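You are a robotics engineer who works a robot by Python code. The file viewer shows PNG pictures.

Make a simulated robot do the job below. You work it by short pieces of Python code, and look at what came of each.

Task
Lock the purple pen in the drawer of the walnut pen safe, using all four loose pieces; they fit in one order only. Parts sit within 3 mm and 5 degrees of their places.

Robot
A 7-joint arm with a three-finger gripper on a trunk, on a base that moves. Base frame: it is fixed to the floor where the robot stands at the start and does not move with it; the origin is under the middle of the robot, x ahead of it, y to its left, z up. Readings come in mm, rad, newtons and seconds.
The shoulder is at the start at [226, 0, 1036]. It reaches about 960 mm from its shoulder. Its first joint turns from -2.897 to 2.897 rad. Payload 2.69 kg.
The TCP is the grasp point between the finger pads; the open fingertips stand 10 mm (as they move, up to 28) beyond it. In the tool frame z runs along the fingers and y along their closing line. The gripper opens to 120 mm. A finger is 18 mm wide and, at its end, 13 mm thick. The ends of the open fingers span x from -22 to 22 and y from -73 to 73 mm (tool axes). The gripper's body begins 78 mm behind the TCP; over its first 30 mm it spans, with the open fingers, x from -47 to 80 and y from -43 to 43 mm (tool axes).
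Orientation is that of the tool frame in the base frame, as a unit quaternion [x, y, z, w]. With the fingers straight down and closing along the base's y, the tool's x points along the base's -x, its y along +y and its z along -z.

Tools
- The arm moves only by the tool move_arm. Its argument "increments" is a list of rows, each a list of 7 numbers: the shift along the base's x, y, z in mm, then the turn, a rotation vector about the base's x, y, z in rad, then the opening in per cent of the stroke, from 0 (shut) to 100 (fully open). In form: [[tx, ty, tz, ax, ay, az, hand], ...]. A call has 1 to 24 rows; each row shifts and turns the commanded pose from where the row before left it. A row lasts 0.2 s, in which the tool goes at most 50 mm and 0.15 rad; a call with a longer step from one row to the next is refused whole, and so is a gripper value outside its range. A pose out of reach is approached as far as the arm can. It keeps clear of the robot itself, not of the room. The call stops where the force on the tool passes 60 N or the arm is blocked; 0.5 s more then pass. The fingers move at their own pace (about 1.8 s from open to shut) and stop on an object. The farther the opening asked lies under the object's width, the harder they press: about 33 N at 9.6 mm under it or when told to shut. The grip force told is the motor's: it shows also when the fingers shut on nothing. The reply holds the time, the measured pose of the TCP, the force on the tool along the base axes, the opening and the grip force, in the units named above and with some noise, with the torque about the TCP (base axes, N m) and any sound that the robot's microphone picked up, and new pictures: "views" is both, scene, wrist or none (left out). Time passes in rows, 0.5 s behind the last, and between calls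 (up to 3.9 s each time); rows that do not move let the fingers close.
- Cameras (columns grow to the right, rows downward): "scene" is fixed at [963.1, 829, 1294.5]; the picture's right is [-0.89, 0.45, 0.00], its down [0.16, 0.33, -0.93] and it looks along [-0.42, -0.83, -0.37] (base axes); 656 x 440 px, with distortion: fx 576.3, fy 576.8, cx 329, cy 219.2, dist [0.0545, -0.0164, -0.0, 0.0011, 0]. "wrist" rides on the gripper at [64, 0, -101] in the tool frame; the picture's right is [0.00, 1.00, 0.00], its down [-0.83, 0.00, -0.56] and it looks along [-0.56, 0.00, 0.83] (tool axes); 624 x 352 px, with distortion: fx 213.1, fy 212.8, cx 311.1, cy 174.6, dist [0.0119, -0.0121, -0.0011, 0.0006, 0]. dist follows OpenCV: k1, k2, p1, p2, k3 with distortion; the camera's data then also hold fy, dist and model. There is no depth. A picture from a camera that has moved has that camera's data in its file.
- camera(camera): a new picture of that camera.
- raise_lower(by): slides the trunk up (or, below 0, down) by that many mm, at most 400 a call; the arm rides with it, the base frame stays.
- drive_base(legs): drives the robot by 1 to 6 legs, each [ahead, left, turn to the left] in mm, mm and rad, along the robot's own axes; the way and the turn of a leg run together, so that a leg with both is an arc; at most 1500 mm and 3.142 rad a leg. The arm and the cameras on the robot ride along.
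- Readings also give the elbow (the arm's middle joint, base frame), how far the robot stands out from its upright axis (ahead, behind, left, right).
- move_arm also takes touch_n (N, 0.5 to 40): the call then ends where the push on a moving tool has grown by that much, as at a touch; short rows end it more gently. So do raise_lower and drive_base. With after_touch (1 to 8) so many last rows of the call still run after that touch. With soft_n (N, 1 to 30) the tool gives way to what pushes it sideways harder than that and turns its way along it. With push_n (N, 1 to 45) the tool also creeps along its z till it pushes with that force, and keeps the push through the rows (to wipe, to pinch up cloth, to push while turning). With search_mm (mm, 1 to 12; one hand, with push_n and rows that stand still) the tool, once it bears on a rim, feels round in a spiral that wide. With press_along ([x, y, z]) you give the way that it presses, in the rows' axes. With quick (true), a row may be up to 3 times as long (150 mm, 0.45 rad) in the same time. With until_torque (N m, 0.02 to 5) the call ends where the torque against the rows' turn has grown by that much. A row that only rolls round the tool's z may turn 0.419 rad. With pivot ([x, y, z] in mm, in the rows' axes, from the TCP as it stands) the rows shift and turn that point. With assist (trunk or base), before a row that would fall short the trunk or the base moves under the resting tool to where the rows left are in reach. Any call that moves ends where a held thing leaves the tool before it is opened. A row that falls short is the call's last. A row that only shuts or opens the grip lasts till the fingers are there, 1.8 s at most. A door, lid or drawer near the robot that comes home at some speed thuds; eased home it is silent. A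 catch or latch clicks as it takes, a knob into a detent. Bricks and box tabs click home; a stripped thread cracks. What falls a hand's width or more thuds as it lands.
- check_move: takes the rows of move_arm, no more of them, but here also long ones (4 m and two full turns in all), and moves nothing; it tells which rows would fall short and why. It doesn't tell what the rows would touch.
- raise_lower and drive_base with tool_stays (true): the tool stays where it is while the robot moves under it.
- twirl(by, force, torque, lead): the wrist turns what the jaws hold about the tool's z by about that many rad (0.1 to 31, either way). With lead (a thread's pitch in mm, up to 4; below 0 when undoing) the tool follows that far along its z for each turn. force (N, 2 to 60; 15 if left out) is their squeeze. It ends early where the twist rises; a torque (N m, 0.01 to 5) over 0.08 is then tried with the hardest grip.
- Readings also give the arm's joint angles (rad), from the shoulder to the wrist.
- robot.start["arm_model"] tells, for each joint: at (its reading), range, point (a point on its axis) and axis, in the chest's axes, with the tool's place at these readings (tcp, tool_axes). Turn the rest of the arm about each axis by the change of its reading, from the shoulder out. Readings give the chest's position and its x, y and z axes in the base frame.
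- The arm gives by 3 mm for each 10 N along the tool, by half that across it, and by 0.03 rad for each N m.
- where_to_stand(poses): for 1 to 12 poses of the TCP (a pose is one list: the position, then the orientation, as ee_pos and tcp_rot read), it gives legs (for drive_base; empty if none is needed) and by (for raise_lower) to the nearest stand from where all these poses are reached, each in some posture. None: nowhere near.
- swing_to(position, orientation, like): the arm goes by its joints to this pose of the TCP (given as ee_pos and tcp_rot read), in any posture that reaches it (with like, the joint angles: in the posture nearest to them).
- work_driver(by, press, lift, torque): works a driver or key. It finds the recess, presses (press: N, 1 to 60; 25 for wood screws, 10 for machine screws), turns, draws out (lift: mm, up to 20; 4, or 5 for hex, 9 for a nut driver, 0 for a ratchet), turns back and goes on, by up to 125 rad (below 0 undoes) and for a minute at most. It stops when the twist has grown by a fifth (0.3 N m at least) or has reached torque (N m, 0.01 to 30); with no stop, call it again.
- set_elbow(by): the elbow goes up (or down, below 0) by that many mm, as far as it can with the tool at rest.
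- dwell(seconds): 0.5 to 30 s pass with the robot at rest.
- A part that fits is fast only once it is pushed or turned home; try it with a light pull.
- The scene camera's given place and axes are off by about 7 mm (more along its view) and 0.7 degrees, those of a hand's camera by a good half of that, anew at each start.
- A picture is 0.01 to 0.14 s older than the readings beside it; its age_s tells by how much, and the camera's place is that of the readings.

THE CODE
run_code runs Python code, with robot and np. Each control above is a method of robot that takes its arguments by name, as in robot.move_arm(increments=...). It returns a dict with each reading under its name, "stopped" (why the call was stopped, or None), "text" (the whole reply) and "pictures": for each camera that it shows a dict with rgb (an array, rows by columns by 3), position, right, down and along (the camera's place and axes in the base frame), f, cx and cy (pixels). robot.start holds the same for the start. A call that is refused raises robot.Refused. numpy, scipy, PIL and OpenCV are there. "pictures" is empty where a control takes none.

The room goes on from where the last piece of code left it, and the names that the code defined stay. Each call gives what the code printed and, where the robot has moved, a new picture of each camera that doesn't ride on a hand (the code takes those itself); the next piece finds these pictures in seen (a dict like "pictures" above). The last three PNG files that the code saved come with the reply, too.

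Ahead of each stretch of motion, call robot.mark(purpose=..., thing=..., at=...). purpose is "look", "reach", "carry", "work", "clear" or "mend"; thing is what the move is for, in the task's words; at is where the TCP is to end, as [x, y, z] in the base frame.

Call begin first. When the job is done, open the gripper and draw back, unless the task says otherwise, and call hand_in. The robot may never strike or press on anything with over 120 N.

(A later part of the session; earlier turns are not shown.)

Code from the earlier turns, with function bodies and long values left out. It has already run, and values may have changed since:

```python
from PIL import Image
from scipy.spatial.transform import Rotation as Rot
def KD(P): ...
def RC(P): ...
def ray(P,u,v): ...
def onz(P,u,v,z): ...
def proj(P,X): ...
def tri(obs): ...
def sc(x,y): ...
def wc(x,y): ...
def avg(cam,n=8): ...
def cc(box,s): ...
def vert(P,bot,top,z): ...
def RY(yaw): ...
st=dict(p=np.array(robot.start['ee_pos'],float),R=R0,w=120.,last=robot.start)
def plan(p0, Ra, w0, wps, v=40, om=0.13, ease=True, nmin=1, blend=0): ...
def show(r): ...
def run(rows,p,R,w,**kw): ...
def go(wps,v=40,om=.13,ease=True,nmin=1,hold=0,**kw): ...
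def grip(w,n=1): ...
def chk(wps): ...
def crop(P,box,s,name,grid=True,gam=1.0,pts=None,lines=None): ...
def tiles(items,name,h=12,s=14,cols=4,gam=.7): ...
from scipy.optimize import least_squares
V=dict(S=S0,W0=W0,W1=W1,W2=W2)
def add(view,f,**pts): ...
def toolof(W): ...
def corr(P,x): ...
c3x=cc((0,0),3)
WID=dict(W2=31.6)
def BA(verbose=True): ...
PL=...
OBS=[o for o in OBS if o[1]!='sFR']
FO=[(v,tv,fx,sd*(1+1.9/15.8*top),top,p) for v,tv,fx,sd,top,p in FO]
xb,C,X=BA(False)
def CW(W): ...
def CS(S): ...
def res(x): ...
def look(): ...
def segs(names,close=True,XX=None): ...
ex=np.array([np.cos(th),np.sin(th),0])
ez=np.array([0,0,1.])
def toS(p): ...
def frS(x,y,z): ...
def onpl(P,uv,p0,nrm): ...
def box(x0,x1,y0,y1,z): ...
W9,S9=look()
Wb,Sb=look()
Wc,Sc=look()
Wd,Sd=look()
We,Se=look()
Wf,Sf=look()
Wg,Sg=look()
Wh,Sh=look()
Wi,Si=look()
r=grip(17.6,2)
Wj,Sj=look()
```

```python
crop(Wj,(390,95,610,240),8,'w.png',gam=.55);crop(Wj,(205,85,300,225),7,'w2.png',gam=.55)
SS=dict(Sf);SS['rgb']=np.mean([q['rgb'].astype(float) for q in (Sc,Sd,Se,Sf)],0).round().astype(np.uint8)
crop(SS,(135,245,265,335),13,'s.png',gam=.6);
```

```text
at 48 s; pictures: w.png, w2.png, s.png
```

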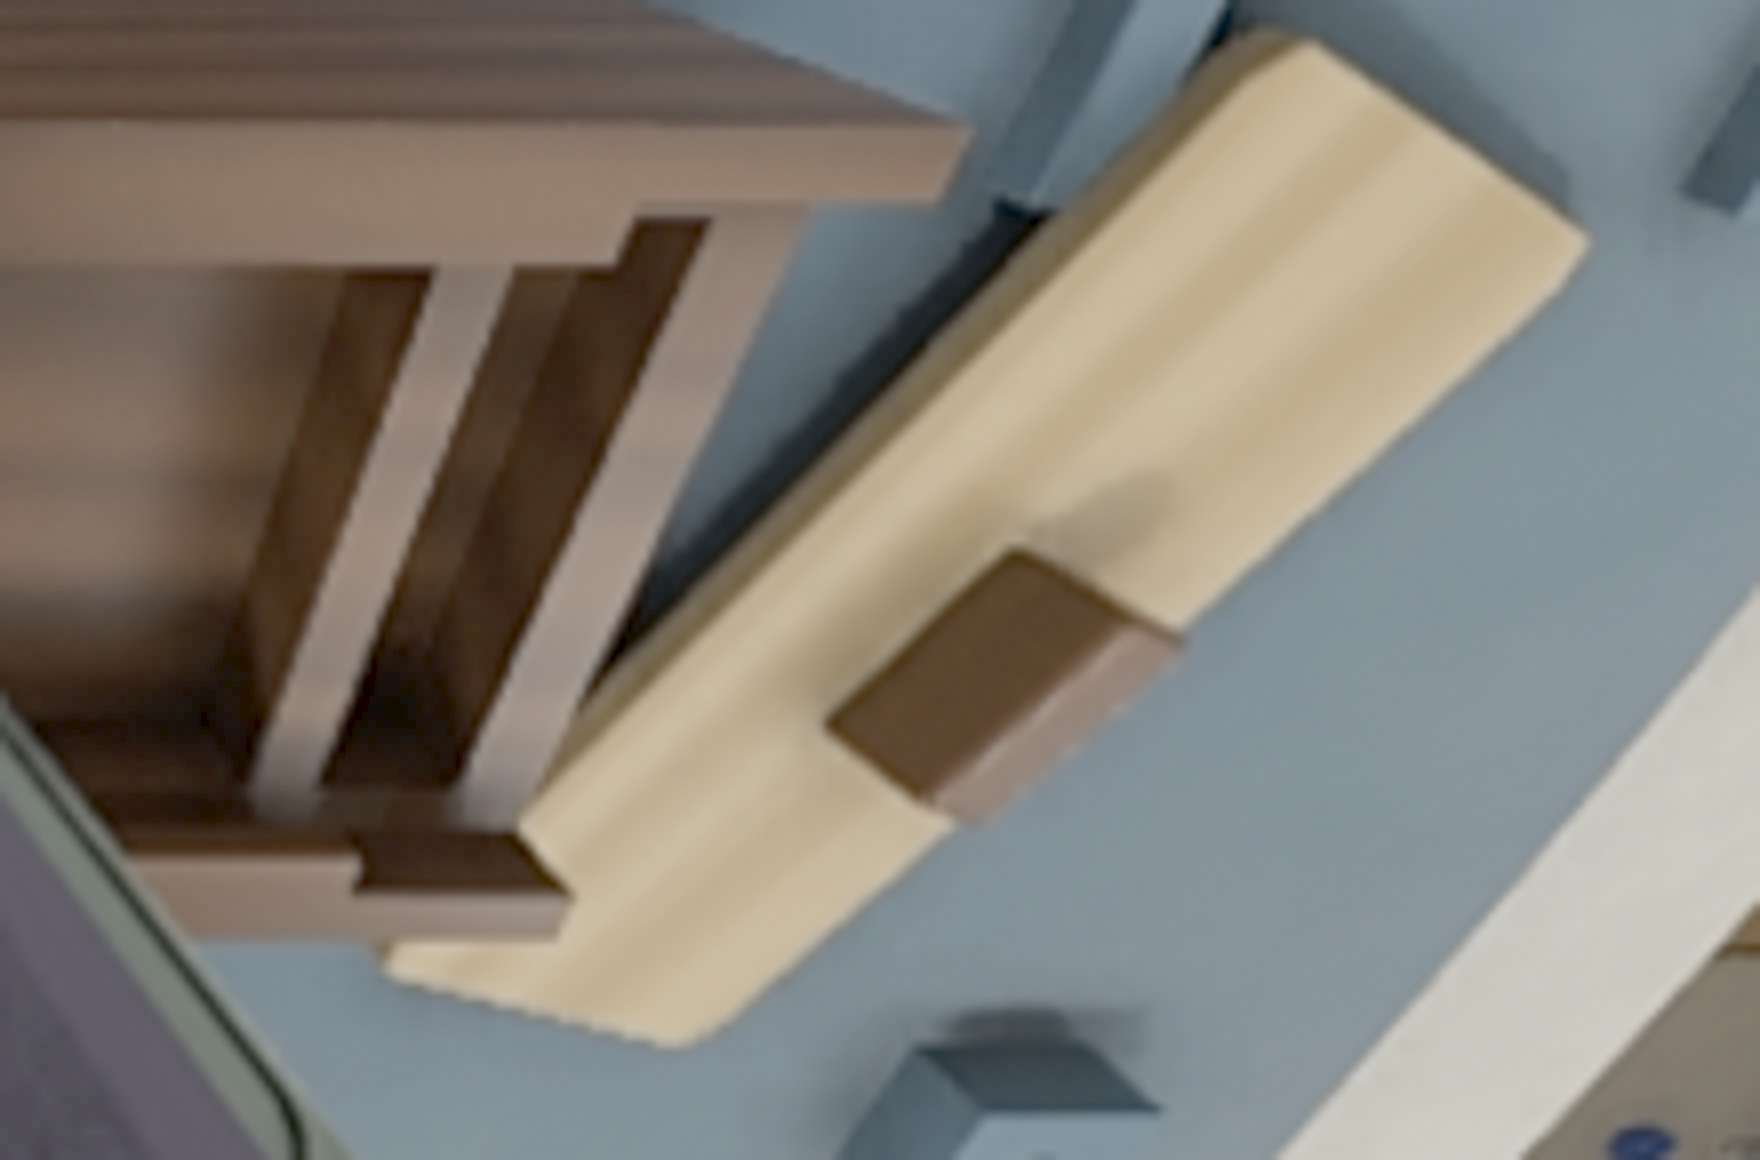

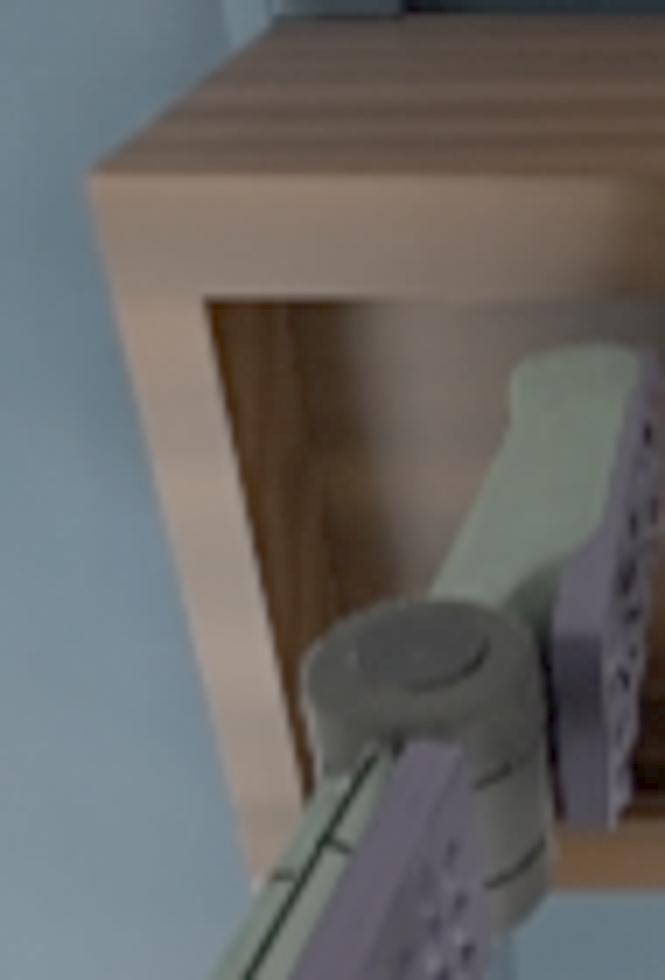

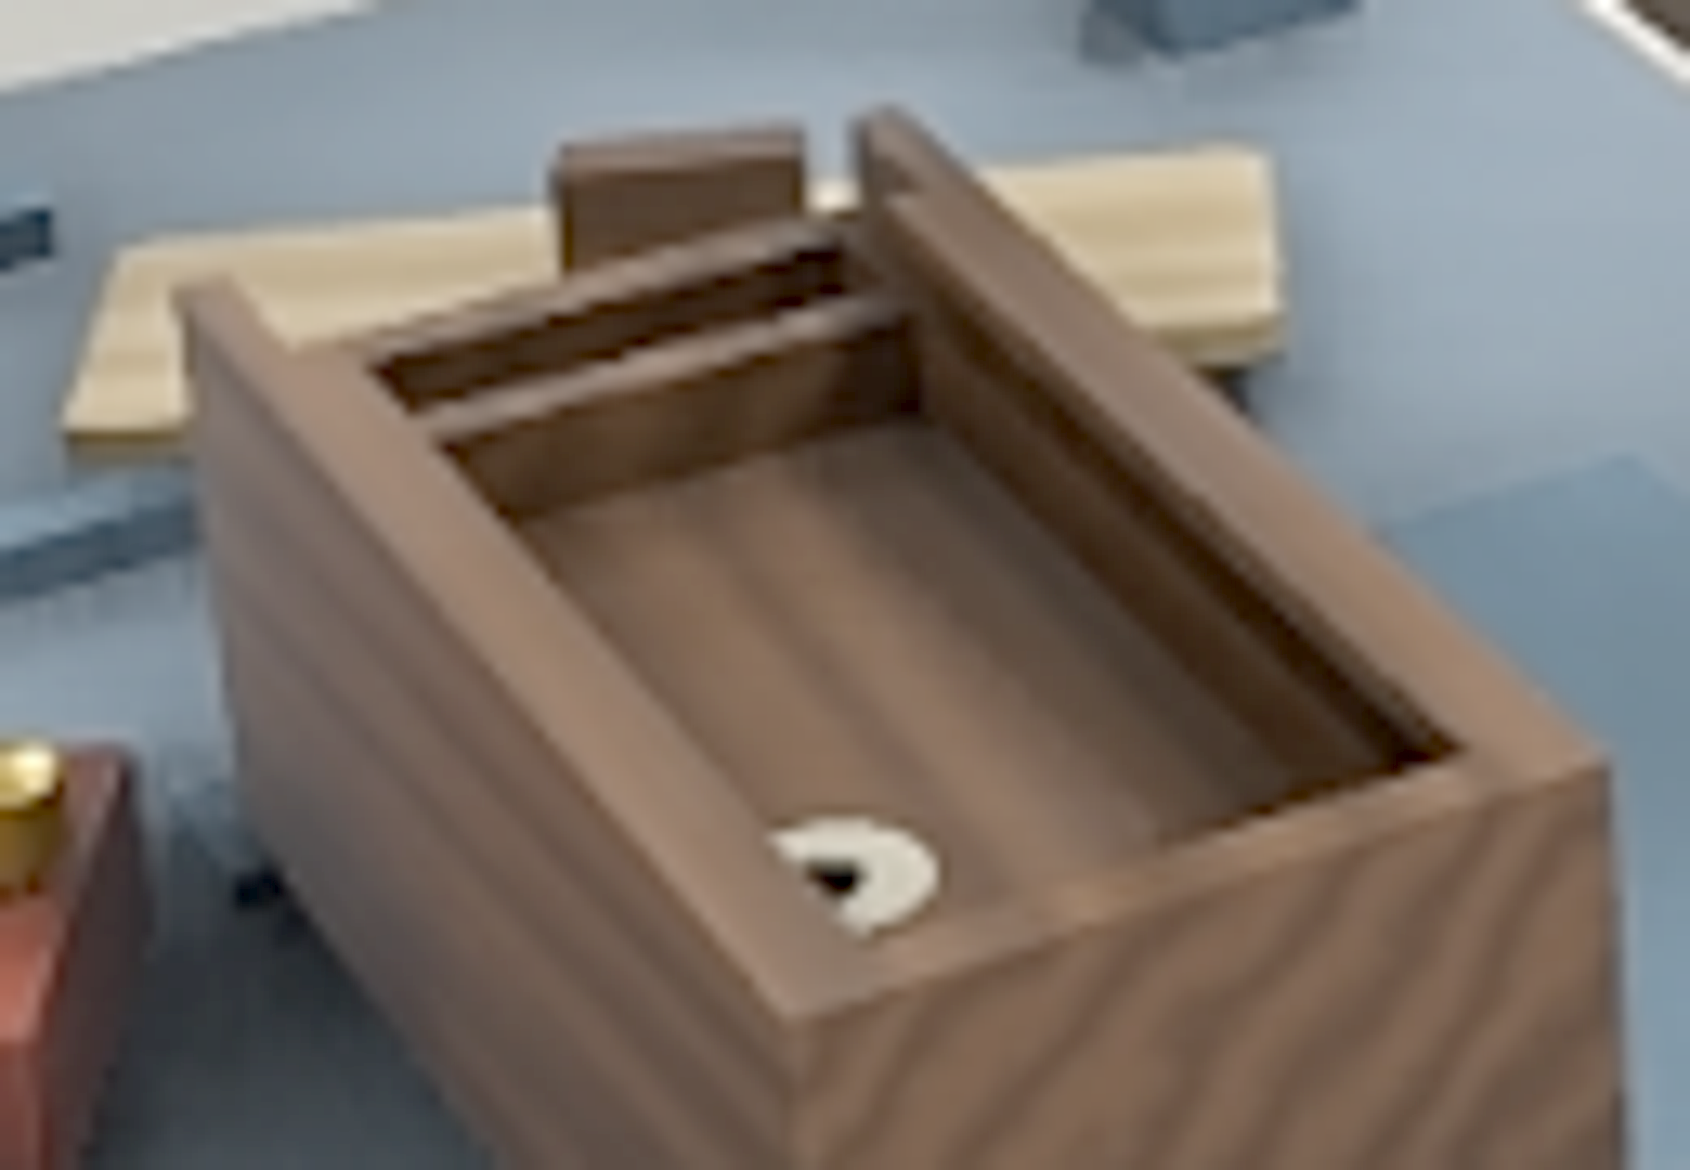

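```python
V.update(Wg=Wg,Wj=Wj,Wc=Wc)
fj=cc((390,95),8);fs=cc((135,245),13);fg=cc((370,0),6);fk=cc((120,295),20)
add('Wj',fj,tRRo=(974,128),tRRi=(940,203),tFRi=(576,898),tFRo=(556,941),tFlip=(364,853),tRlip=(615,265),kFo=(458,791),kFi=(318,786),l1=(1308,36),l2=(1592,238),l3=(680,1050),l4=(385,972),h1=(1130,610),h2=(1187,642),h4=(922,800),h3=(975,828))
add('Wj',cc((205,85),7),tRLo=(87,176),tRLi=(204,298))
add('S',fs,tRRo=(172,292),tRRi=(224,275),tFRi=(852,120),tFRo=(893,104),tFlip=(888,203),tRLo=(797,1020),tRLi=(862,937),tFLo=(1611,762),kFo=(838,238),l1=(62,430),l2=(126,247),l3=(1270,152),l4=(1285,312),h1=(556,180),h2=(560,147),h4=(802,155),h3=(803,125))
add('Wg',fg,tRRo=(797,614),tRRi=(773,668),tFRi=(517,1181),tFRo=(504,1212),tFlip=(364,1150),tRlip=(540,713),kFo=(428,1105),kFi=(336,1103),l1=(1061,560),l2=(1273,711),l3=(612,1311),l4=(386,1250),h1=(930,985),h2=(973,1003),h4=(778,1122),h3=(815,1140),k1=(207,24),k2=(122,160),k3=(487,408),kk=(407,232),kb=(72,160))
add('Wg',c3x,tRLo=(667,304),tRLi=(713,356),tFLo=(731,602),blk=(1542,703))
add('S',fk,k1=(125,615),k2=(348,608),k3=(505,145),kk=(300,195),kb=(388,890))
add('S',cc((195,180),12),blk=(398,686))
add('Wc',c3x,l4=(411,196),l3=(705,298),apR=(287,297));add('Wc',cc((260,80),10),pin=(526,584))
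PL+= [['tRRo','tRRi','tFRi','tFRo','tFlip','tRlip','tRLo','tRLi','tFLo','sRL'],['l1','l2','l3','l4'],['h1','h2','h3','h4'],['k1','k2','k3'],['kFo','kFi']]
def BA2():
    names=sorted({o[1] for o in OBS});X0=[tri([(V[v],*p) for v,k,p in OBS if k==n])[0] for n in names]
    wv=[v for v in V if v!='S']
    def unpack(x):
        C={'S':corr(V['S'],x[:6])}
        for i,v in enumerate(wv): C[v]=corr(corr(V[v],x[14+6*i:20+6*i]),x[6:12])
        return C,dict(zip(names,x[14+6*len(wv):].reshape(-1,3)))
    def res(x):
        C,X=unpack(x);r=[]
        for v in V:
            o=[(k,p) for vv,k,p in OBS if vv==v]
            if o: r.append(((proj(C[v],[X[k] for k,p in o])-np.array([p for k,p in o]))/.3).ravel())
        t,Rt=toolof(corr(V['W2'],x[26:32]))
        for v,tv,fx,sd,top,p in FO: r.append((proj(C[v],t+Rt@[fx,sd*WID[tv]/2,x[12]-top*x[13]])[0]-p)/.8)
        r.append(x[:3]/[6,6,10]);r.append(x[3:6]/.6);r.append(x[6:9]/3);r.append(x[9:12]/.35)
        r.append((x[14:14+6*len(wv)].reshape(-1,6)/[1.1,1.1,1.1,.12,.12,.12]).ravel())
        for g in PL:
            z=np.array([X[k][2] for k in g if k in X]);r.append((z-z.mean())/.15)
        return np.concatenate(r)
    x0=np.r_[xb[:14],np.zeros(6*len(wv)),np.ravel(X0)]
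    s=least_squares(res,x0,loss='soft_l1',f_scale=1.5,max_nfev=25);C,X=unpack(s.x)
    return s.x,C,X
xb,C,X=BA2();print(xb[:14]);print(xb[14:50].reshape(-1,6))
for k in X:
    if k[0] in 'tklhbm' or k in('sh','sRL','sRR','sFL','pin'): print(k,X[k],toS(X[k]),max(np.abs(proj(C[v],X[k])[0]-p).max() for v,kk,p in OBS if kk==k).round(1))
print('ledge',toS(onpl(C['Wj'],fj(519,832),X['tFRi'],ex)))
print('pin top',toS(tri([(C['Wj'],*cc((290,105),18)(448,617)),(C['S'],*cc((170,280),22)(610,570))])[0]))
```

```text
[ 2.86 -2.08  5.61  0.26  0.24  0.09 -1.14  1.76 -2.71  0.19 -0.25  0.33
 22.79 45.43]
[[ 1.34  0.48  1.   -0.01 -0.01  0.01]
 [-1.1   0.82  1.6  -0.04  0.14 -0.  ]
 [ 0.46 -1.09 -1.92 -0.08 -0.19  0.06]
 [-2.5   1.07 -0.45  0.12  0.05  0.06]
 [-2.99 -0.33 -2.07  0.08  0.   -0.02]
 [-1.88 -1.58 -1.59 -0.08  0.02 -0.05]]
blk [ 700.25 -110.21  877.94] [ -95.49 -317.66  877.94] 0.2
h1 [807.71 -31.66 892.84] [  20.74 -252.79  892.84] 1.1
h2 [805.1  -41.08 892.84] [  17.   -261.82  892.84] 1.1
h3 [776.27 -33.87 892.84] [ -10.73 -251.15  892.84] 0.9
h4 [779.25 -24.88 892.83] [  -6.68 -242.59  892.83] 1.2
k1 [906.96 121.19 882.91] [ 137.88 -113.18  882.91] 0.3
k2 [893.7  126.4  882.89] [ 125.35 -106.38  882.89] 0.4
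k3 [874.6   71.33 882.97] [  99.68 -158.72  882.97] 0.4
kFi [791.36  71.73 920.56] [  17.12 -148.18  920.56] 0.5
kFo [792.98  58.82 921.73] [  17.15 -161.19  921.73] 0.7
kb [893.9  126.36 860.85] [ 125.55 -106.45  860.85] 0.2
kk [890.77  97.41 897.55] [ 118.91 -134.81  897.55] 0.2
l1 [866.66 -30.54 869.62] [  79.39 -258.87  869.62] 1.4
l2 [851.49 -79.33 871.46] [  58.39 -305.44  871.46] 0.2
l3 [709.29 -54.72 866.47] [ -79.75 -263.69  866.47] 4.0
l4 [724.33   6.25 869.95] [ -57.4  -205.    869.95] 1.4
mFL [897.12 453.96 857.32] [168.67 218.31 857.32] 0.2
mFR [ 973.47 -151.79  857.3 ] [ 170.63 -392.22  857.3 ] 0.8
mNL [585.11 411.72 857.33] [-146.16  214.42  857.33] 0.2
mNR [ 664.4  -189.73  857.34] [-140.76 -392.22  857.34] 0.2
pin [ 696.66 -118.68  889.66] [-100.09 -325.63  889.66] 1.1
sFL [756.1  216.51 927.51] [ -0.23  -0.18 927.51] 0.6
sRL [838.44 228.71 927.88] [ 82.97   1.89 927.88] 0.5
sRR [860.97  52.22 927.59] [  83.83 -176.02  927.59] 0.2
sh [821.11 166.06 904.04] [ 58.14 -58.18 904.04] 0.3
tFLo [758.62 221.68 928.8 ] [  2.89   4.64 928.8 ] 0.4
tFRi [786.81  46.86 928.8 ] [   9.56 -172.31  928.8 ] 0.2
tFRo [781.29  45.88 928.85] [   3.97 -172.61  928.85] 0.5
tFlip [789.31  70.17 928.78] [  14.89 -149.48  928.78] 0.5
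tRLi [830.65 222.13 928.94] [ 74.44  -3.69 928.94] 0.7
tRLo [840.34 231.25 928.77] [ 85.17   4.19 928.77] 0.9
tRRi [857.4   55.95 928.83] [  80.74 -171.89  928.83] 0.3
tRRo [863.04  56.98 928.81] [  86.46 -171.55  928.81] 0.2
tRlip [849.43  78.08 928.78] [  75.52 -148.95  928.78] 0.2
ledge [   9.56 -172.36  918.65]
pin top [ 61.   -54.46 915.8 ]
at 48 s; pictures: none, as the robot has not moved
```

```python
def lens(P,k):
    Q=dict(P);Q['dist']=np.array(P['dist'],float)+[k[0],k[1],0,0,k[5]];Q['f']=P['f']+k[2];Q['fy']=P['fy']+k[2];Q['cx']=P['cx']+k[3];Q['cy']=P['cy']+k[4];return Q
x14=np.array([0.95,0.09,1.66,0.46,-0.02,-0.27,-0.96,0.32,0.03,-0.14,-0.14,-0.04,27.04,45.93])
def BA3(skip=(),sk=(.02,.02,1,1,1,.005)):
    OB=[o for o in OBS if o[1] not in skip and (o[0],o[1]) not in skip]
    names=sorted({o[1] for o in OB});X0=[tri([(V[v],*p) for v,k,p in OB if k==n])[0] for n in names]
    wv=[v for v in V if v!='S'];m=14+6*len(wv)
    def unpack(x):
        C={'S':corr(V['S'],x[:6])}
        for i,v in enumerate(wv): C[v]=lens(corr(corr(V[v],x[14+6*i:20+6*i]),x[6:12]),x[m:m+6])
        return C,dict(zip(names,x[m+6:].reshape(-1,3)))
    def res(x):
        C,X=unpack(x);r=[]
        for v in V:
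            o=[(k,p) for vv,k,p in OB if vv==v]
            if o: r.append(((proj(C[v],[X[k] for k,p in o])-np.array([p for k,p in o]))/.3).ravel())
        t,Rt=toolof(corr(V['W2'],x[26:32]))
        for v,tv,fx,sd,top,p in FO: r.append((proj(C[v],t+Rt@[fx,sd*WID[tv]/2,x[12]-top*x[13]])[0]-p)/.8)
        r=np.concatenate(r);r=[np.sign(r)*np.sqrt(2*2.25*(np.sqrt(1+r*r/2.25)-1))]
        r.append(x[:3]/[6,6,10]);r.append(x[3:6]/.6);r.append(x[6:9]/3);r.append(x[9:12]/.35);r.append([(x[12]-27.3)/.6])
        r.append((x[14:m].reshape(-1,6)/[1.1,1.1,1.1,.12,.12,.12]).ravel());r.append(x[m:m+6]/sk)
        for g in PL:
            z=np.array([X[k][2] for k in g if k in X])
            if len(z): r.append((z-z.mean())/.15)
        return np.concatenate(r)
    x0=np.r_[x14,np.zeros(6*len(wv)+6),np.ravel(X0)]
    s=least_squares(res,x0,method='lm',max_nfev=6000);C,X=unpack(s.x)
    print('cost',s.cost,s.x[:14],'lens',s.x[m:m+6].round(4).tolist());print(s.x[14:m].reshape(-1,6))
    for k in X:
        if k[0] in 'tklhbm' or k in('sh','sRL','sRR','sFL','pin'): print(k,X[k],toS(X[k]),[(v,(proj(C[v],X[k])[0]-p).round(1).tolist()) for v,kk,p in OB if kk==k and np.abs(proj(C[v],X[k])[0]-p).max()>.5])
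    return s.x,C,X,s.x[m:m+6]
xb,C,X,LK=BA3()
```

```text
cost 128.76389554485468 [ 1.02  2.01  0.18  0.3  -0.03 -0.21 -1.04  0.1  -0.06 -0.1  -0.31 -0.06
 27.28 46.  ] lens [-0.0074, 0.0084, 0.0447, 0.4333, -0.1146, -0.0022]
[[ 0.36 -0.08  0.26 -0.06 -0.04  0.03]
 [-1.05  0.31  0.01 -0.01  0.06  0.01]
 [ 0.28  1.18  0.09 -0.02  0.01  0.05]
 [ 0.52  1.1   0.59  0.07 -0.01  0.03]
 [ 0.05 -0.43 -0.93  0.01 -0.05 -0.04]
 [-0.01 -0.5   0.96  0.01 -0.01 -0.1 ]]
blk [ 695.34 -120.15  869.45] [-101.57 -326.92  869.45] []
h1 [803.31 -46.28 880.6 ] [  14.6  -266.77  880.6 ] []
h2 [800.53 -56.17 880.59] [  10.63 -276.25  880.59] []
h3 [770.61 -48.14 880.62] [ -18.08 -264.63  880.62] []
h4 [773.65 -38.74 880.61] [ -13.92 -255.67  880.61] []
k1 [908.07 115.89 875.35] [ 138.34 -118.57  875.35] []
k2 [894.57 121.34 875.33] [ 125.6  -111.51  875.33] []
k3 [874.72  65.01 875.38] [  99.04 -165.01  875.38] []
kFi [788.52  65.19 912.47] [  13.5  -154.32  912.47] []
kFo [789.8   51.12 912.47] [  13.06 -168.44  912.47] [('Wg', [0.5, -0.0])]
kb [894.88 121.31 853.11] [ 125.9  -111.58  853.11] []
kk [891.32  91.57 890.06] [ 118.74 -140.67  890.06] []
l1 [866.23 -36.58 864.35] [  78.23 -264.8   864.35] []
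l2 [850.14 -88.41 864.31] [  55.94 -314.29  864.31] []
l3 [708.58 -55.98 864.02] [ -80.61 -264.85  864.02] [('Wj', [1.1, 1.8]), ('S', [-0.4, -2.2]), ('Wg', [0.2, 1.8]), ('Wc', [-6.7, -0.0])]
l4 [723.67   3.2  864.63] [ -58.42 -207.95  864.63] [('Wj', [-0.7, -0.8]), ('S', [0.6, 0.8]), ('Wc', [0.8, -0.1])]
mFL [899.06 455.09 852.32] [170.73 219.2  852.32] []
mFR [ 973.31 -154.62  852.32] [ 170.13 -395.01  852.32] []
mNL [586.75 416.57 852.32] [-143.95  219.02  852.32] []
mNR [ 662.02 -190.5   852.33] [-143.22 -392.69  852.33] []
pin [ 694.69 -120.92  884.29] [-102.31 -327.61  884.29] [('S', [0.2, 1.0])]
sFL [756.43 217.23 922.11] [  0.18   0.49 922.11] []
sRL [839.36 228.55 922.21] [ 83.87   1.62 922.21] []
sRR [861.03  50.56 922.22] [  83.69 -177.68  922.22] []
sh [821.57 165.73 898.75] [ 58.55 -58.56 898.75] []
tFLo [757.84 219.39 922.21] [  1.84   2.46 922.21] []
tFRi [784.84  41.13 922.22] [   6.91 -177.76  922.22] []
tFRo [779.19  40.17 922.26] [   1.19 -178.02  922.26] []
tFlip [787.56  65.   922.2 ] [  12.52 -154.39  922.2 ] []
tRLi [830.65 219.51 922.34] [ 74.12  -6.29 922.34] [('S', [0.5, 0.6])]
tRLo [840.54 228.75 922.19] [ 85.06   1.67 922.19] [('S', [-0.7, 0.0])]
tRRi [856.77  49.59 922.23] [  79.34 -178.12  922.23] []
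tRRo [862.54  50.6  922.22] [  85.19 -177.83  922.22] []
tRlip [848.78  72.39 922.23] [  74.19 -154.52  922.23] []
at 48 s; pictures: none, as the robot has not moved
```

```python
PL=[g for g in PL if g[0] not in('l1','h1')]
xb,C,X,LK=BA3()
crop(Wb,(260,235,380,292),12,'w.png',gam=.6);crop(W9,(295,245,430,292),11,'w2.png',gam=.6);crop(Wc,(110,0,280,115),8,'s.png',gam=.6);
```

```text
cost 52.066258281779014 [ 1.27  1.57  1.35  0.39 -0.01 -0.2  -1.07  0.23  0.15 -0.23 -0.2  -0.03
 27.28 45.91] lens [-0.006, 0.0058, 0.4718, -0.0526, -0.2508, -0.0012]
[[ 0.27 -0.05 -0.21 -0.02 -0.06  0.06]
 [-0.77  0.45 -0.02  0.02  0.05 -0.05]
 [ 0.07  0.86  0.6  -0.01 -0.03  0.02]
 [ 0.57  1.03  0.99  0.04  0.02  0.07]
 [ 0.1  -0.46 -0.53 -0.04 -0.03 -0.  ]
 [ 0.13 -0.42  0.04 -0.01  0.01 -0.11]]
blk [ 695.8  -118.93  868.35] [-100.97 -325.77  868.35] []
h1 [803.08 -46.3  879.1 ] [  14.37 -266.76  879.1 ] []
h2 [800.23 -56.44 878.89] [  10.3  -276.47  878.89] []
h3 [771.33 -46.07 880.63] [ -17.12 -262.66  880.63] []
h4 [774.04 -37.43 880.1 ] [ -13.38 -254.42  880.1 ] []
k1 [907.93 115.99 874.54] [ 138.21 -118.45  874.54] []
k2 [894.4  121.44 874.51] [ 125.45 -111.39  874.51] []
k3 [874.55  65.22 874.56] [  98.89 -164.78  874.56] []
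kFi [788.47  65.44 911.58] [  13.48 -154.07  911.58] []
kFo [789.77  51.44 911.59] [  13.06 -168.12  911.59] [('Wg', [0.5, -0.0])]
kb [894.73 121.45 852.32] [ 125.77 -111.43  852.32] []
kk [891.13  91.65 889.18] [ 118.57 -140.56  889.18] []
l1 [866.29 -34.45 864.91] [  78.54 -262.7   864.91] []
l2 [849.53 -91.74 860.47] [  54.93 -317.52  860.47] []
l3 [707.43 -58.75 857.52] [ -82.09 -267.45  857.52] []
l4 [724.13   3.91 865.05] [ -57.88 -207.3   865.05] []
mFL [899.02 455.1  851.29] [170.69 219.22 851.29] []
mFR [ 973.2  -153.9   851.29] [ 170.1  -394.28  851.29] []
mNL [586.32 415.94 851.3 ] [-144.45  218.45  851.3 ] []
mNR [ 662.32 -190.05  851.29] [-142.87 -392.28  851.29] []
pin [ 694.66 -120.96  883.71] [-102.35 -327.64  883.71] [('S', [0.2, 0.6])]
sFL [756.4  217.51 921.45] [  0.18   0.78 921.45] []
sRL [839.15 228.69 921.52] [ 83.68   1.78 921.52] []
sRR [860.92  50.98 921.52] [  83.63 -177.25  921.52] []
sh [821.46 166.12 898.16] [ 58.5  -58.16 898.16] []
tFLo [757.69 219.27 921.48] [  1.68   2.37 921.48] []
tFRi [784.95  41.69 921.49] [   7.09 -177.21  921.49] []
tFRo [779.35  40.75 921.54] [   1.42 -177.46  921.54] []
tFlip [787.62  65.4  921.48] [  12.63 -154.01  921.48] []
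tRLi [830.38 219.52 921.62] [ 73.86  -6.24 921.62] [('S', [0.5, 0.6])]
tRLo [840.27 228.79 921.48] [ 84.8    1.75 921.48] [('S', [-0.6, 0.0])]
tRRi [856.59  49.92 921.51] [  79.2  -177.78  921.51] []
tRRo [862.35  50.9  921.49] [  85.03 -177.5   921.49] []
tRlip [848.59  72.65 921.51] [  74.03 -154.24  921.51] []
at 48 s; pictures: w.png, w2.png, s.png
```

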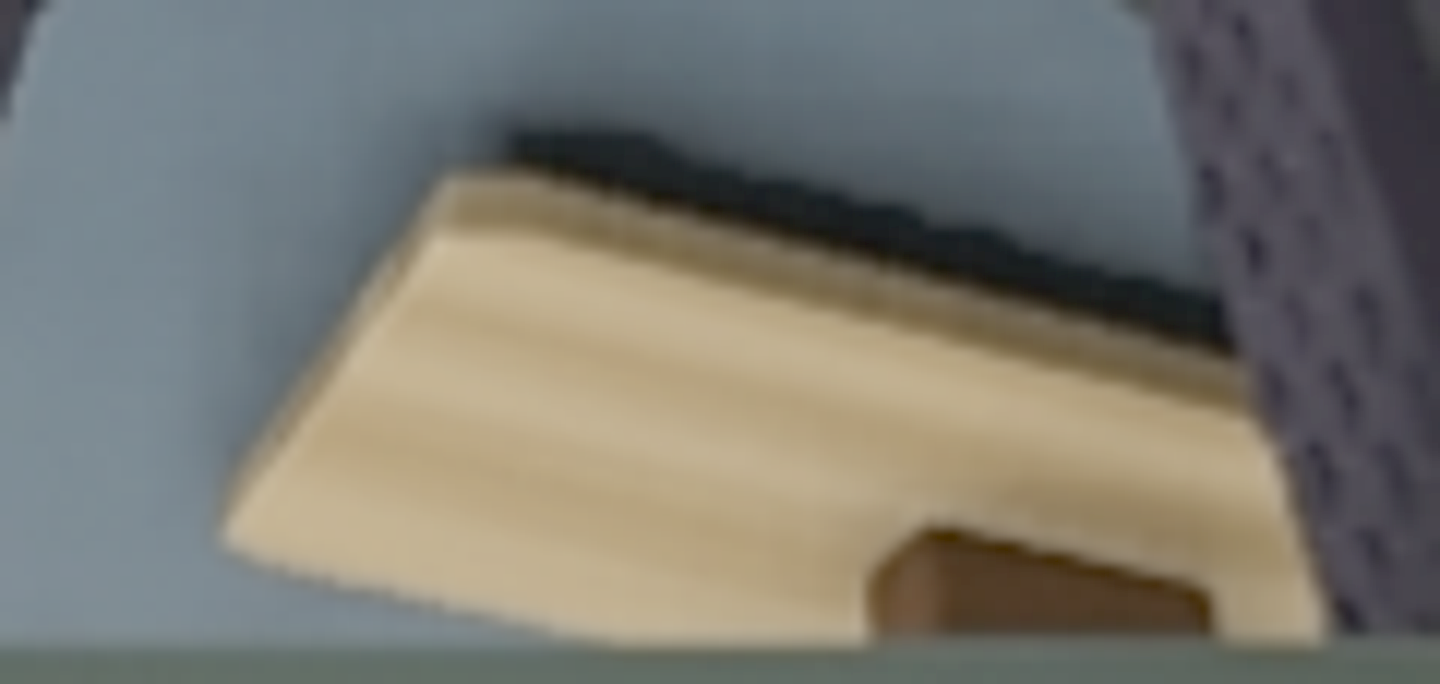

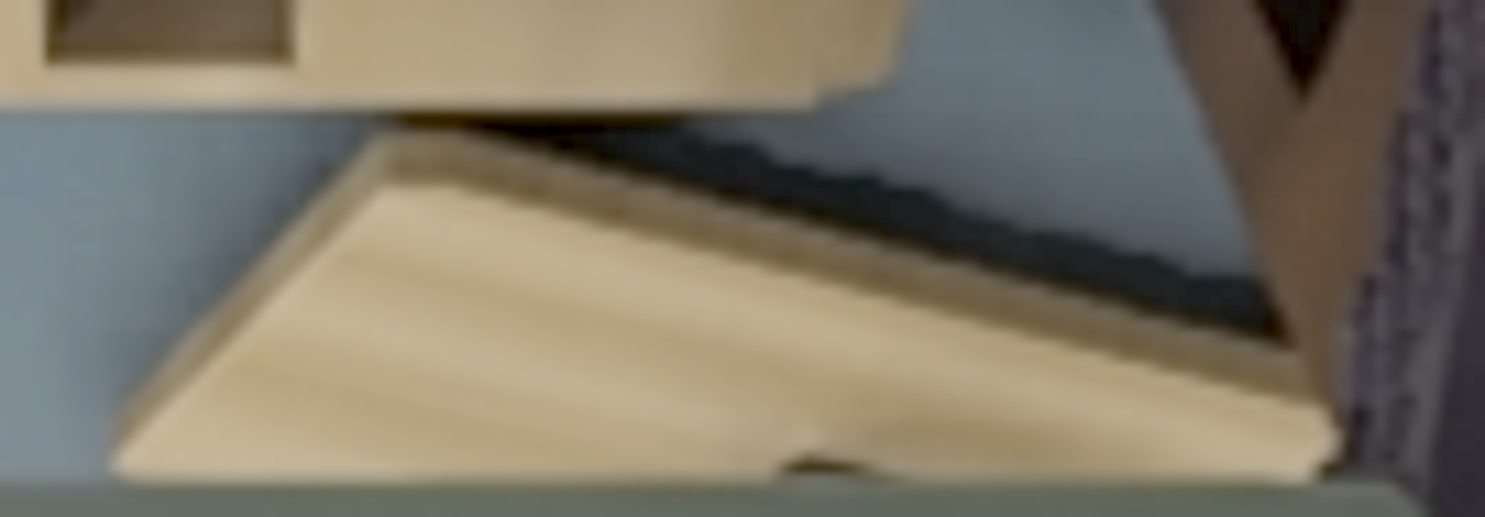

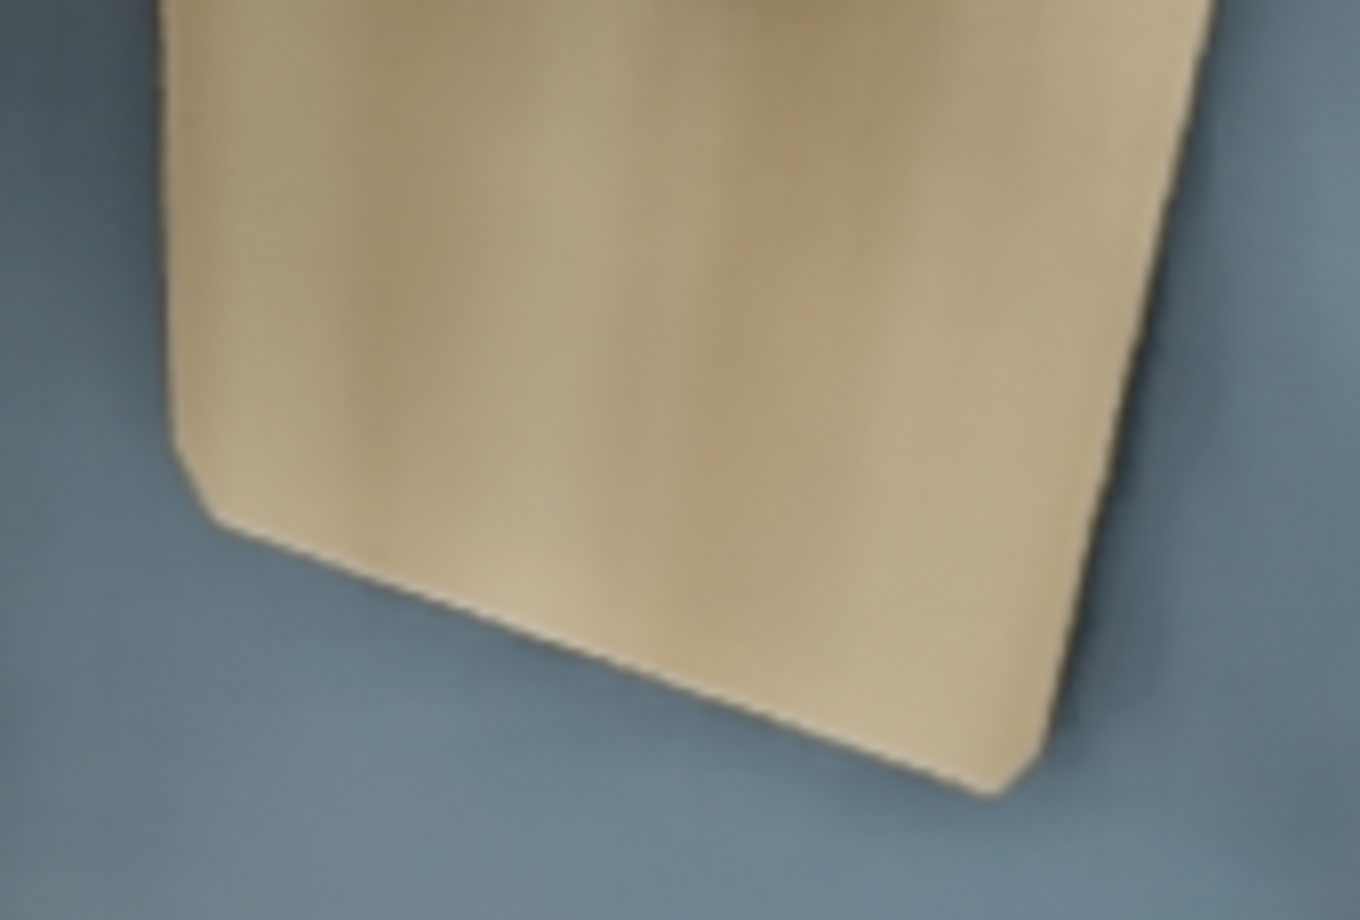

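```python
def CW(W): return lens(corr(W,xb[6:12]),LK)
dl=np.array([np.cos(np.radians(-15.1)),np.sin(np.radians(-15.1)),0]);Rl=Rot.from_rotvec(dl*np.radians(6.5));nl=Rl.apply(ez)
cl=np.array([787,-45.8,861.3])
robot.mark(purpose='reach',thing='sliding lid',at=(cl+30*nl).round(1).tolist())
r=go([(st['p']+[0,-2,20],None,20),(frS(30,-190,972),Rot.from_rotvec(dl*np.radians(4))*RY(171),24),(cl+85*nl+[0,8,0],Rl*RY(164.9),24),(cl+56*nl,None,24)],v=30,hold=1)
Wk,Sk=look()
Image.fromarray(Wk['rgb']).resize((1872,1056),Image.BICUBIC).save('w.png');crop(CS(Sk),(130,205,250,295),13,'s.png',gam=.7);
```

```text
t 50.7 pos [786.9, -50.1, 917.9] eul [-6.37, 0.08, 164.92] F [0.6, 0.3, 1.1] M [0.0, 0.01, -0.02] w 23.9 ff 0.0 stop None q [-0.641, 1.777, 1.491, 1.522, 1.461, 1.724, -0.625]
   | joints allow a turn about the tool's z of: [3.491, -2.443]
camTCP [787.14 -50.73 917.46] eul [ -6.45   0.23 165.07] cmd [785.35 -51.92 916.94] err [1.79 1.19 0.52]
at 51 s; pictures: scene, w.png, s.png
```

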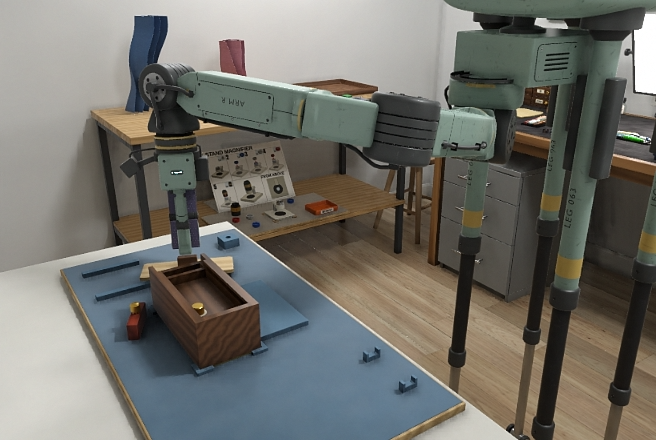

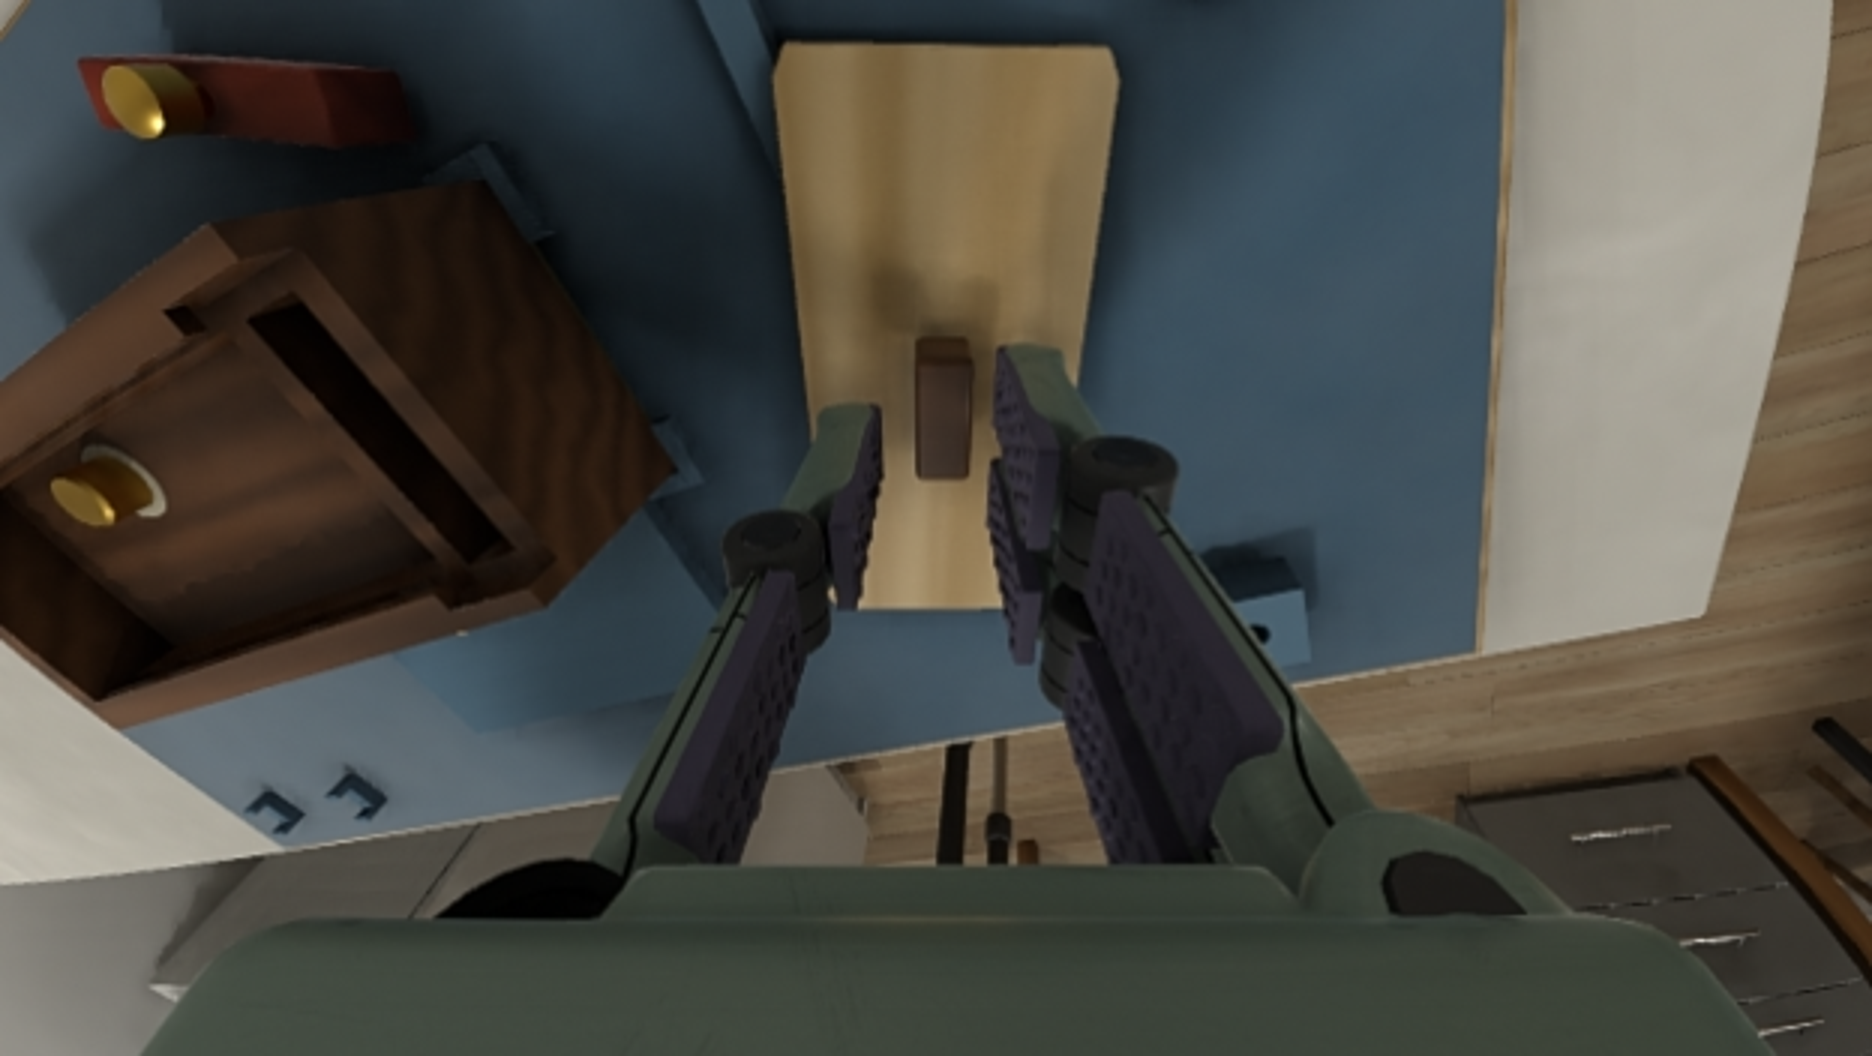

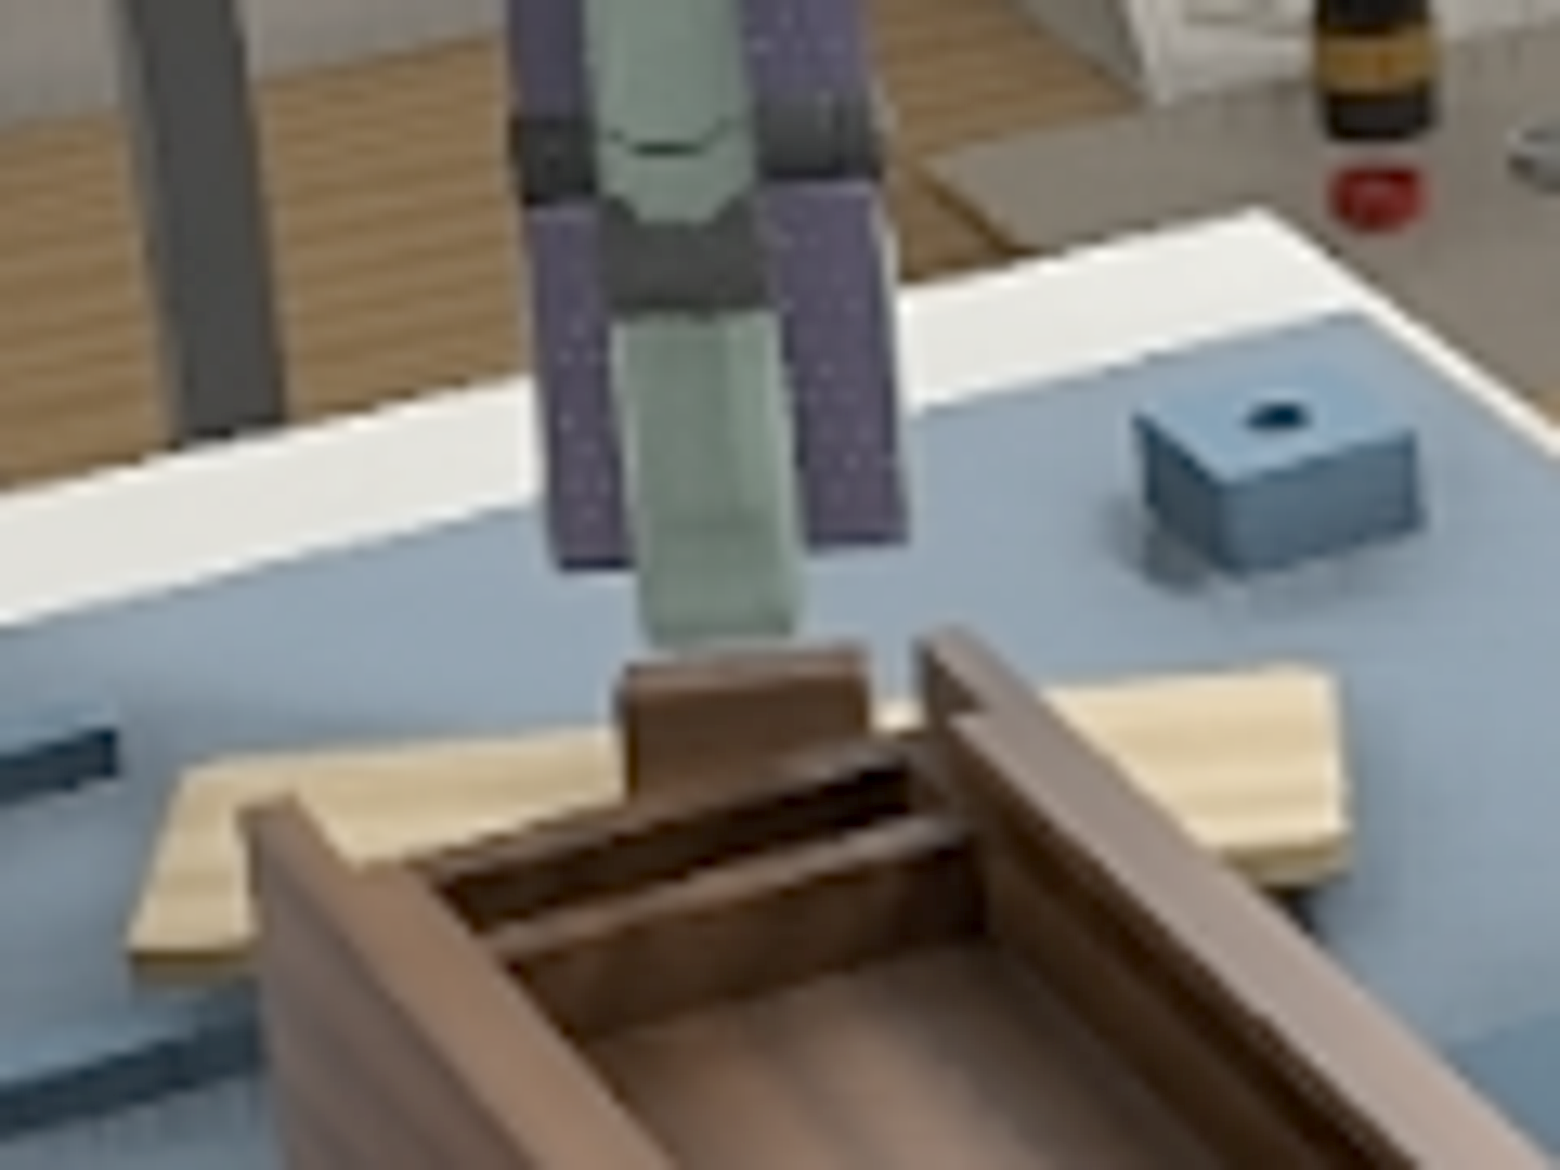

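```python
crop(Wk,(245,0,385,215),7,'w.png',gam=.7);crop(Wk,(10,10,200,220),7,'w2.png',gam=.5);
```

```text
at 51 s; pictures: w.png, w2.png
```

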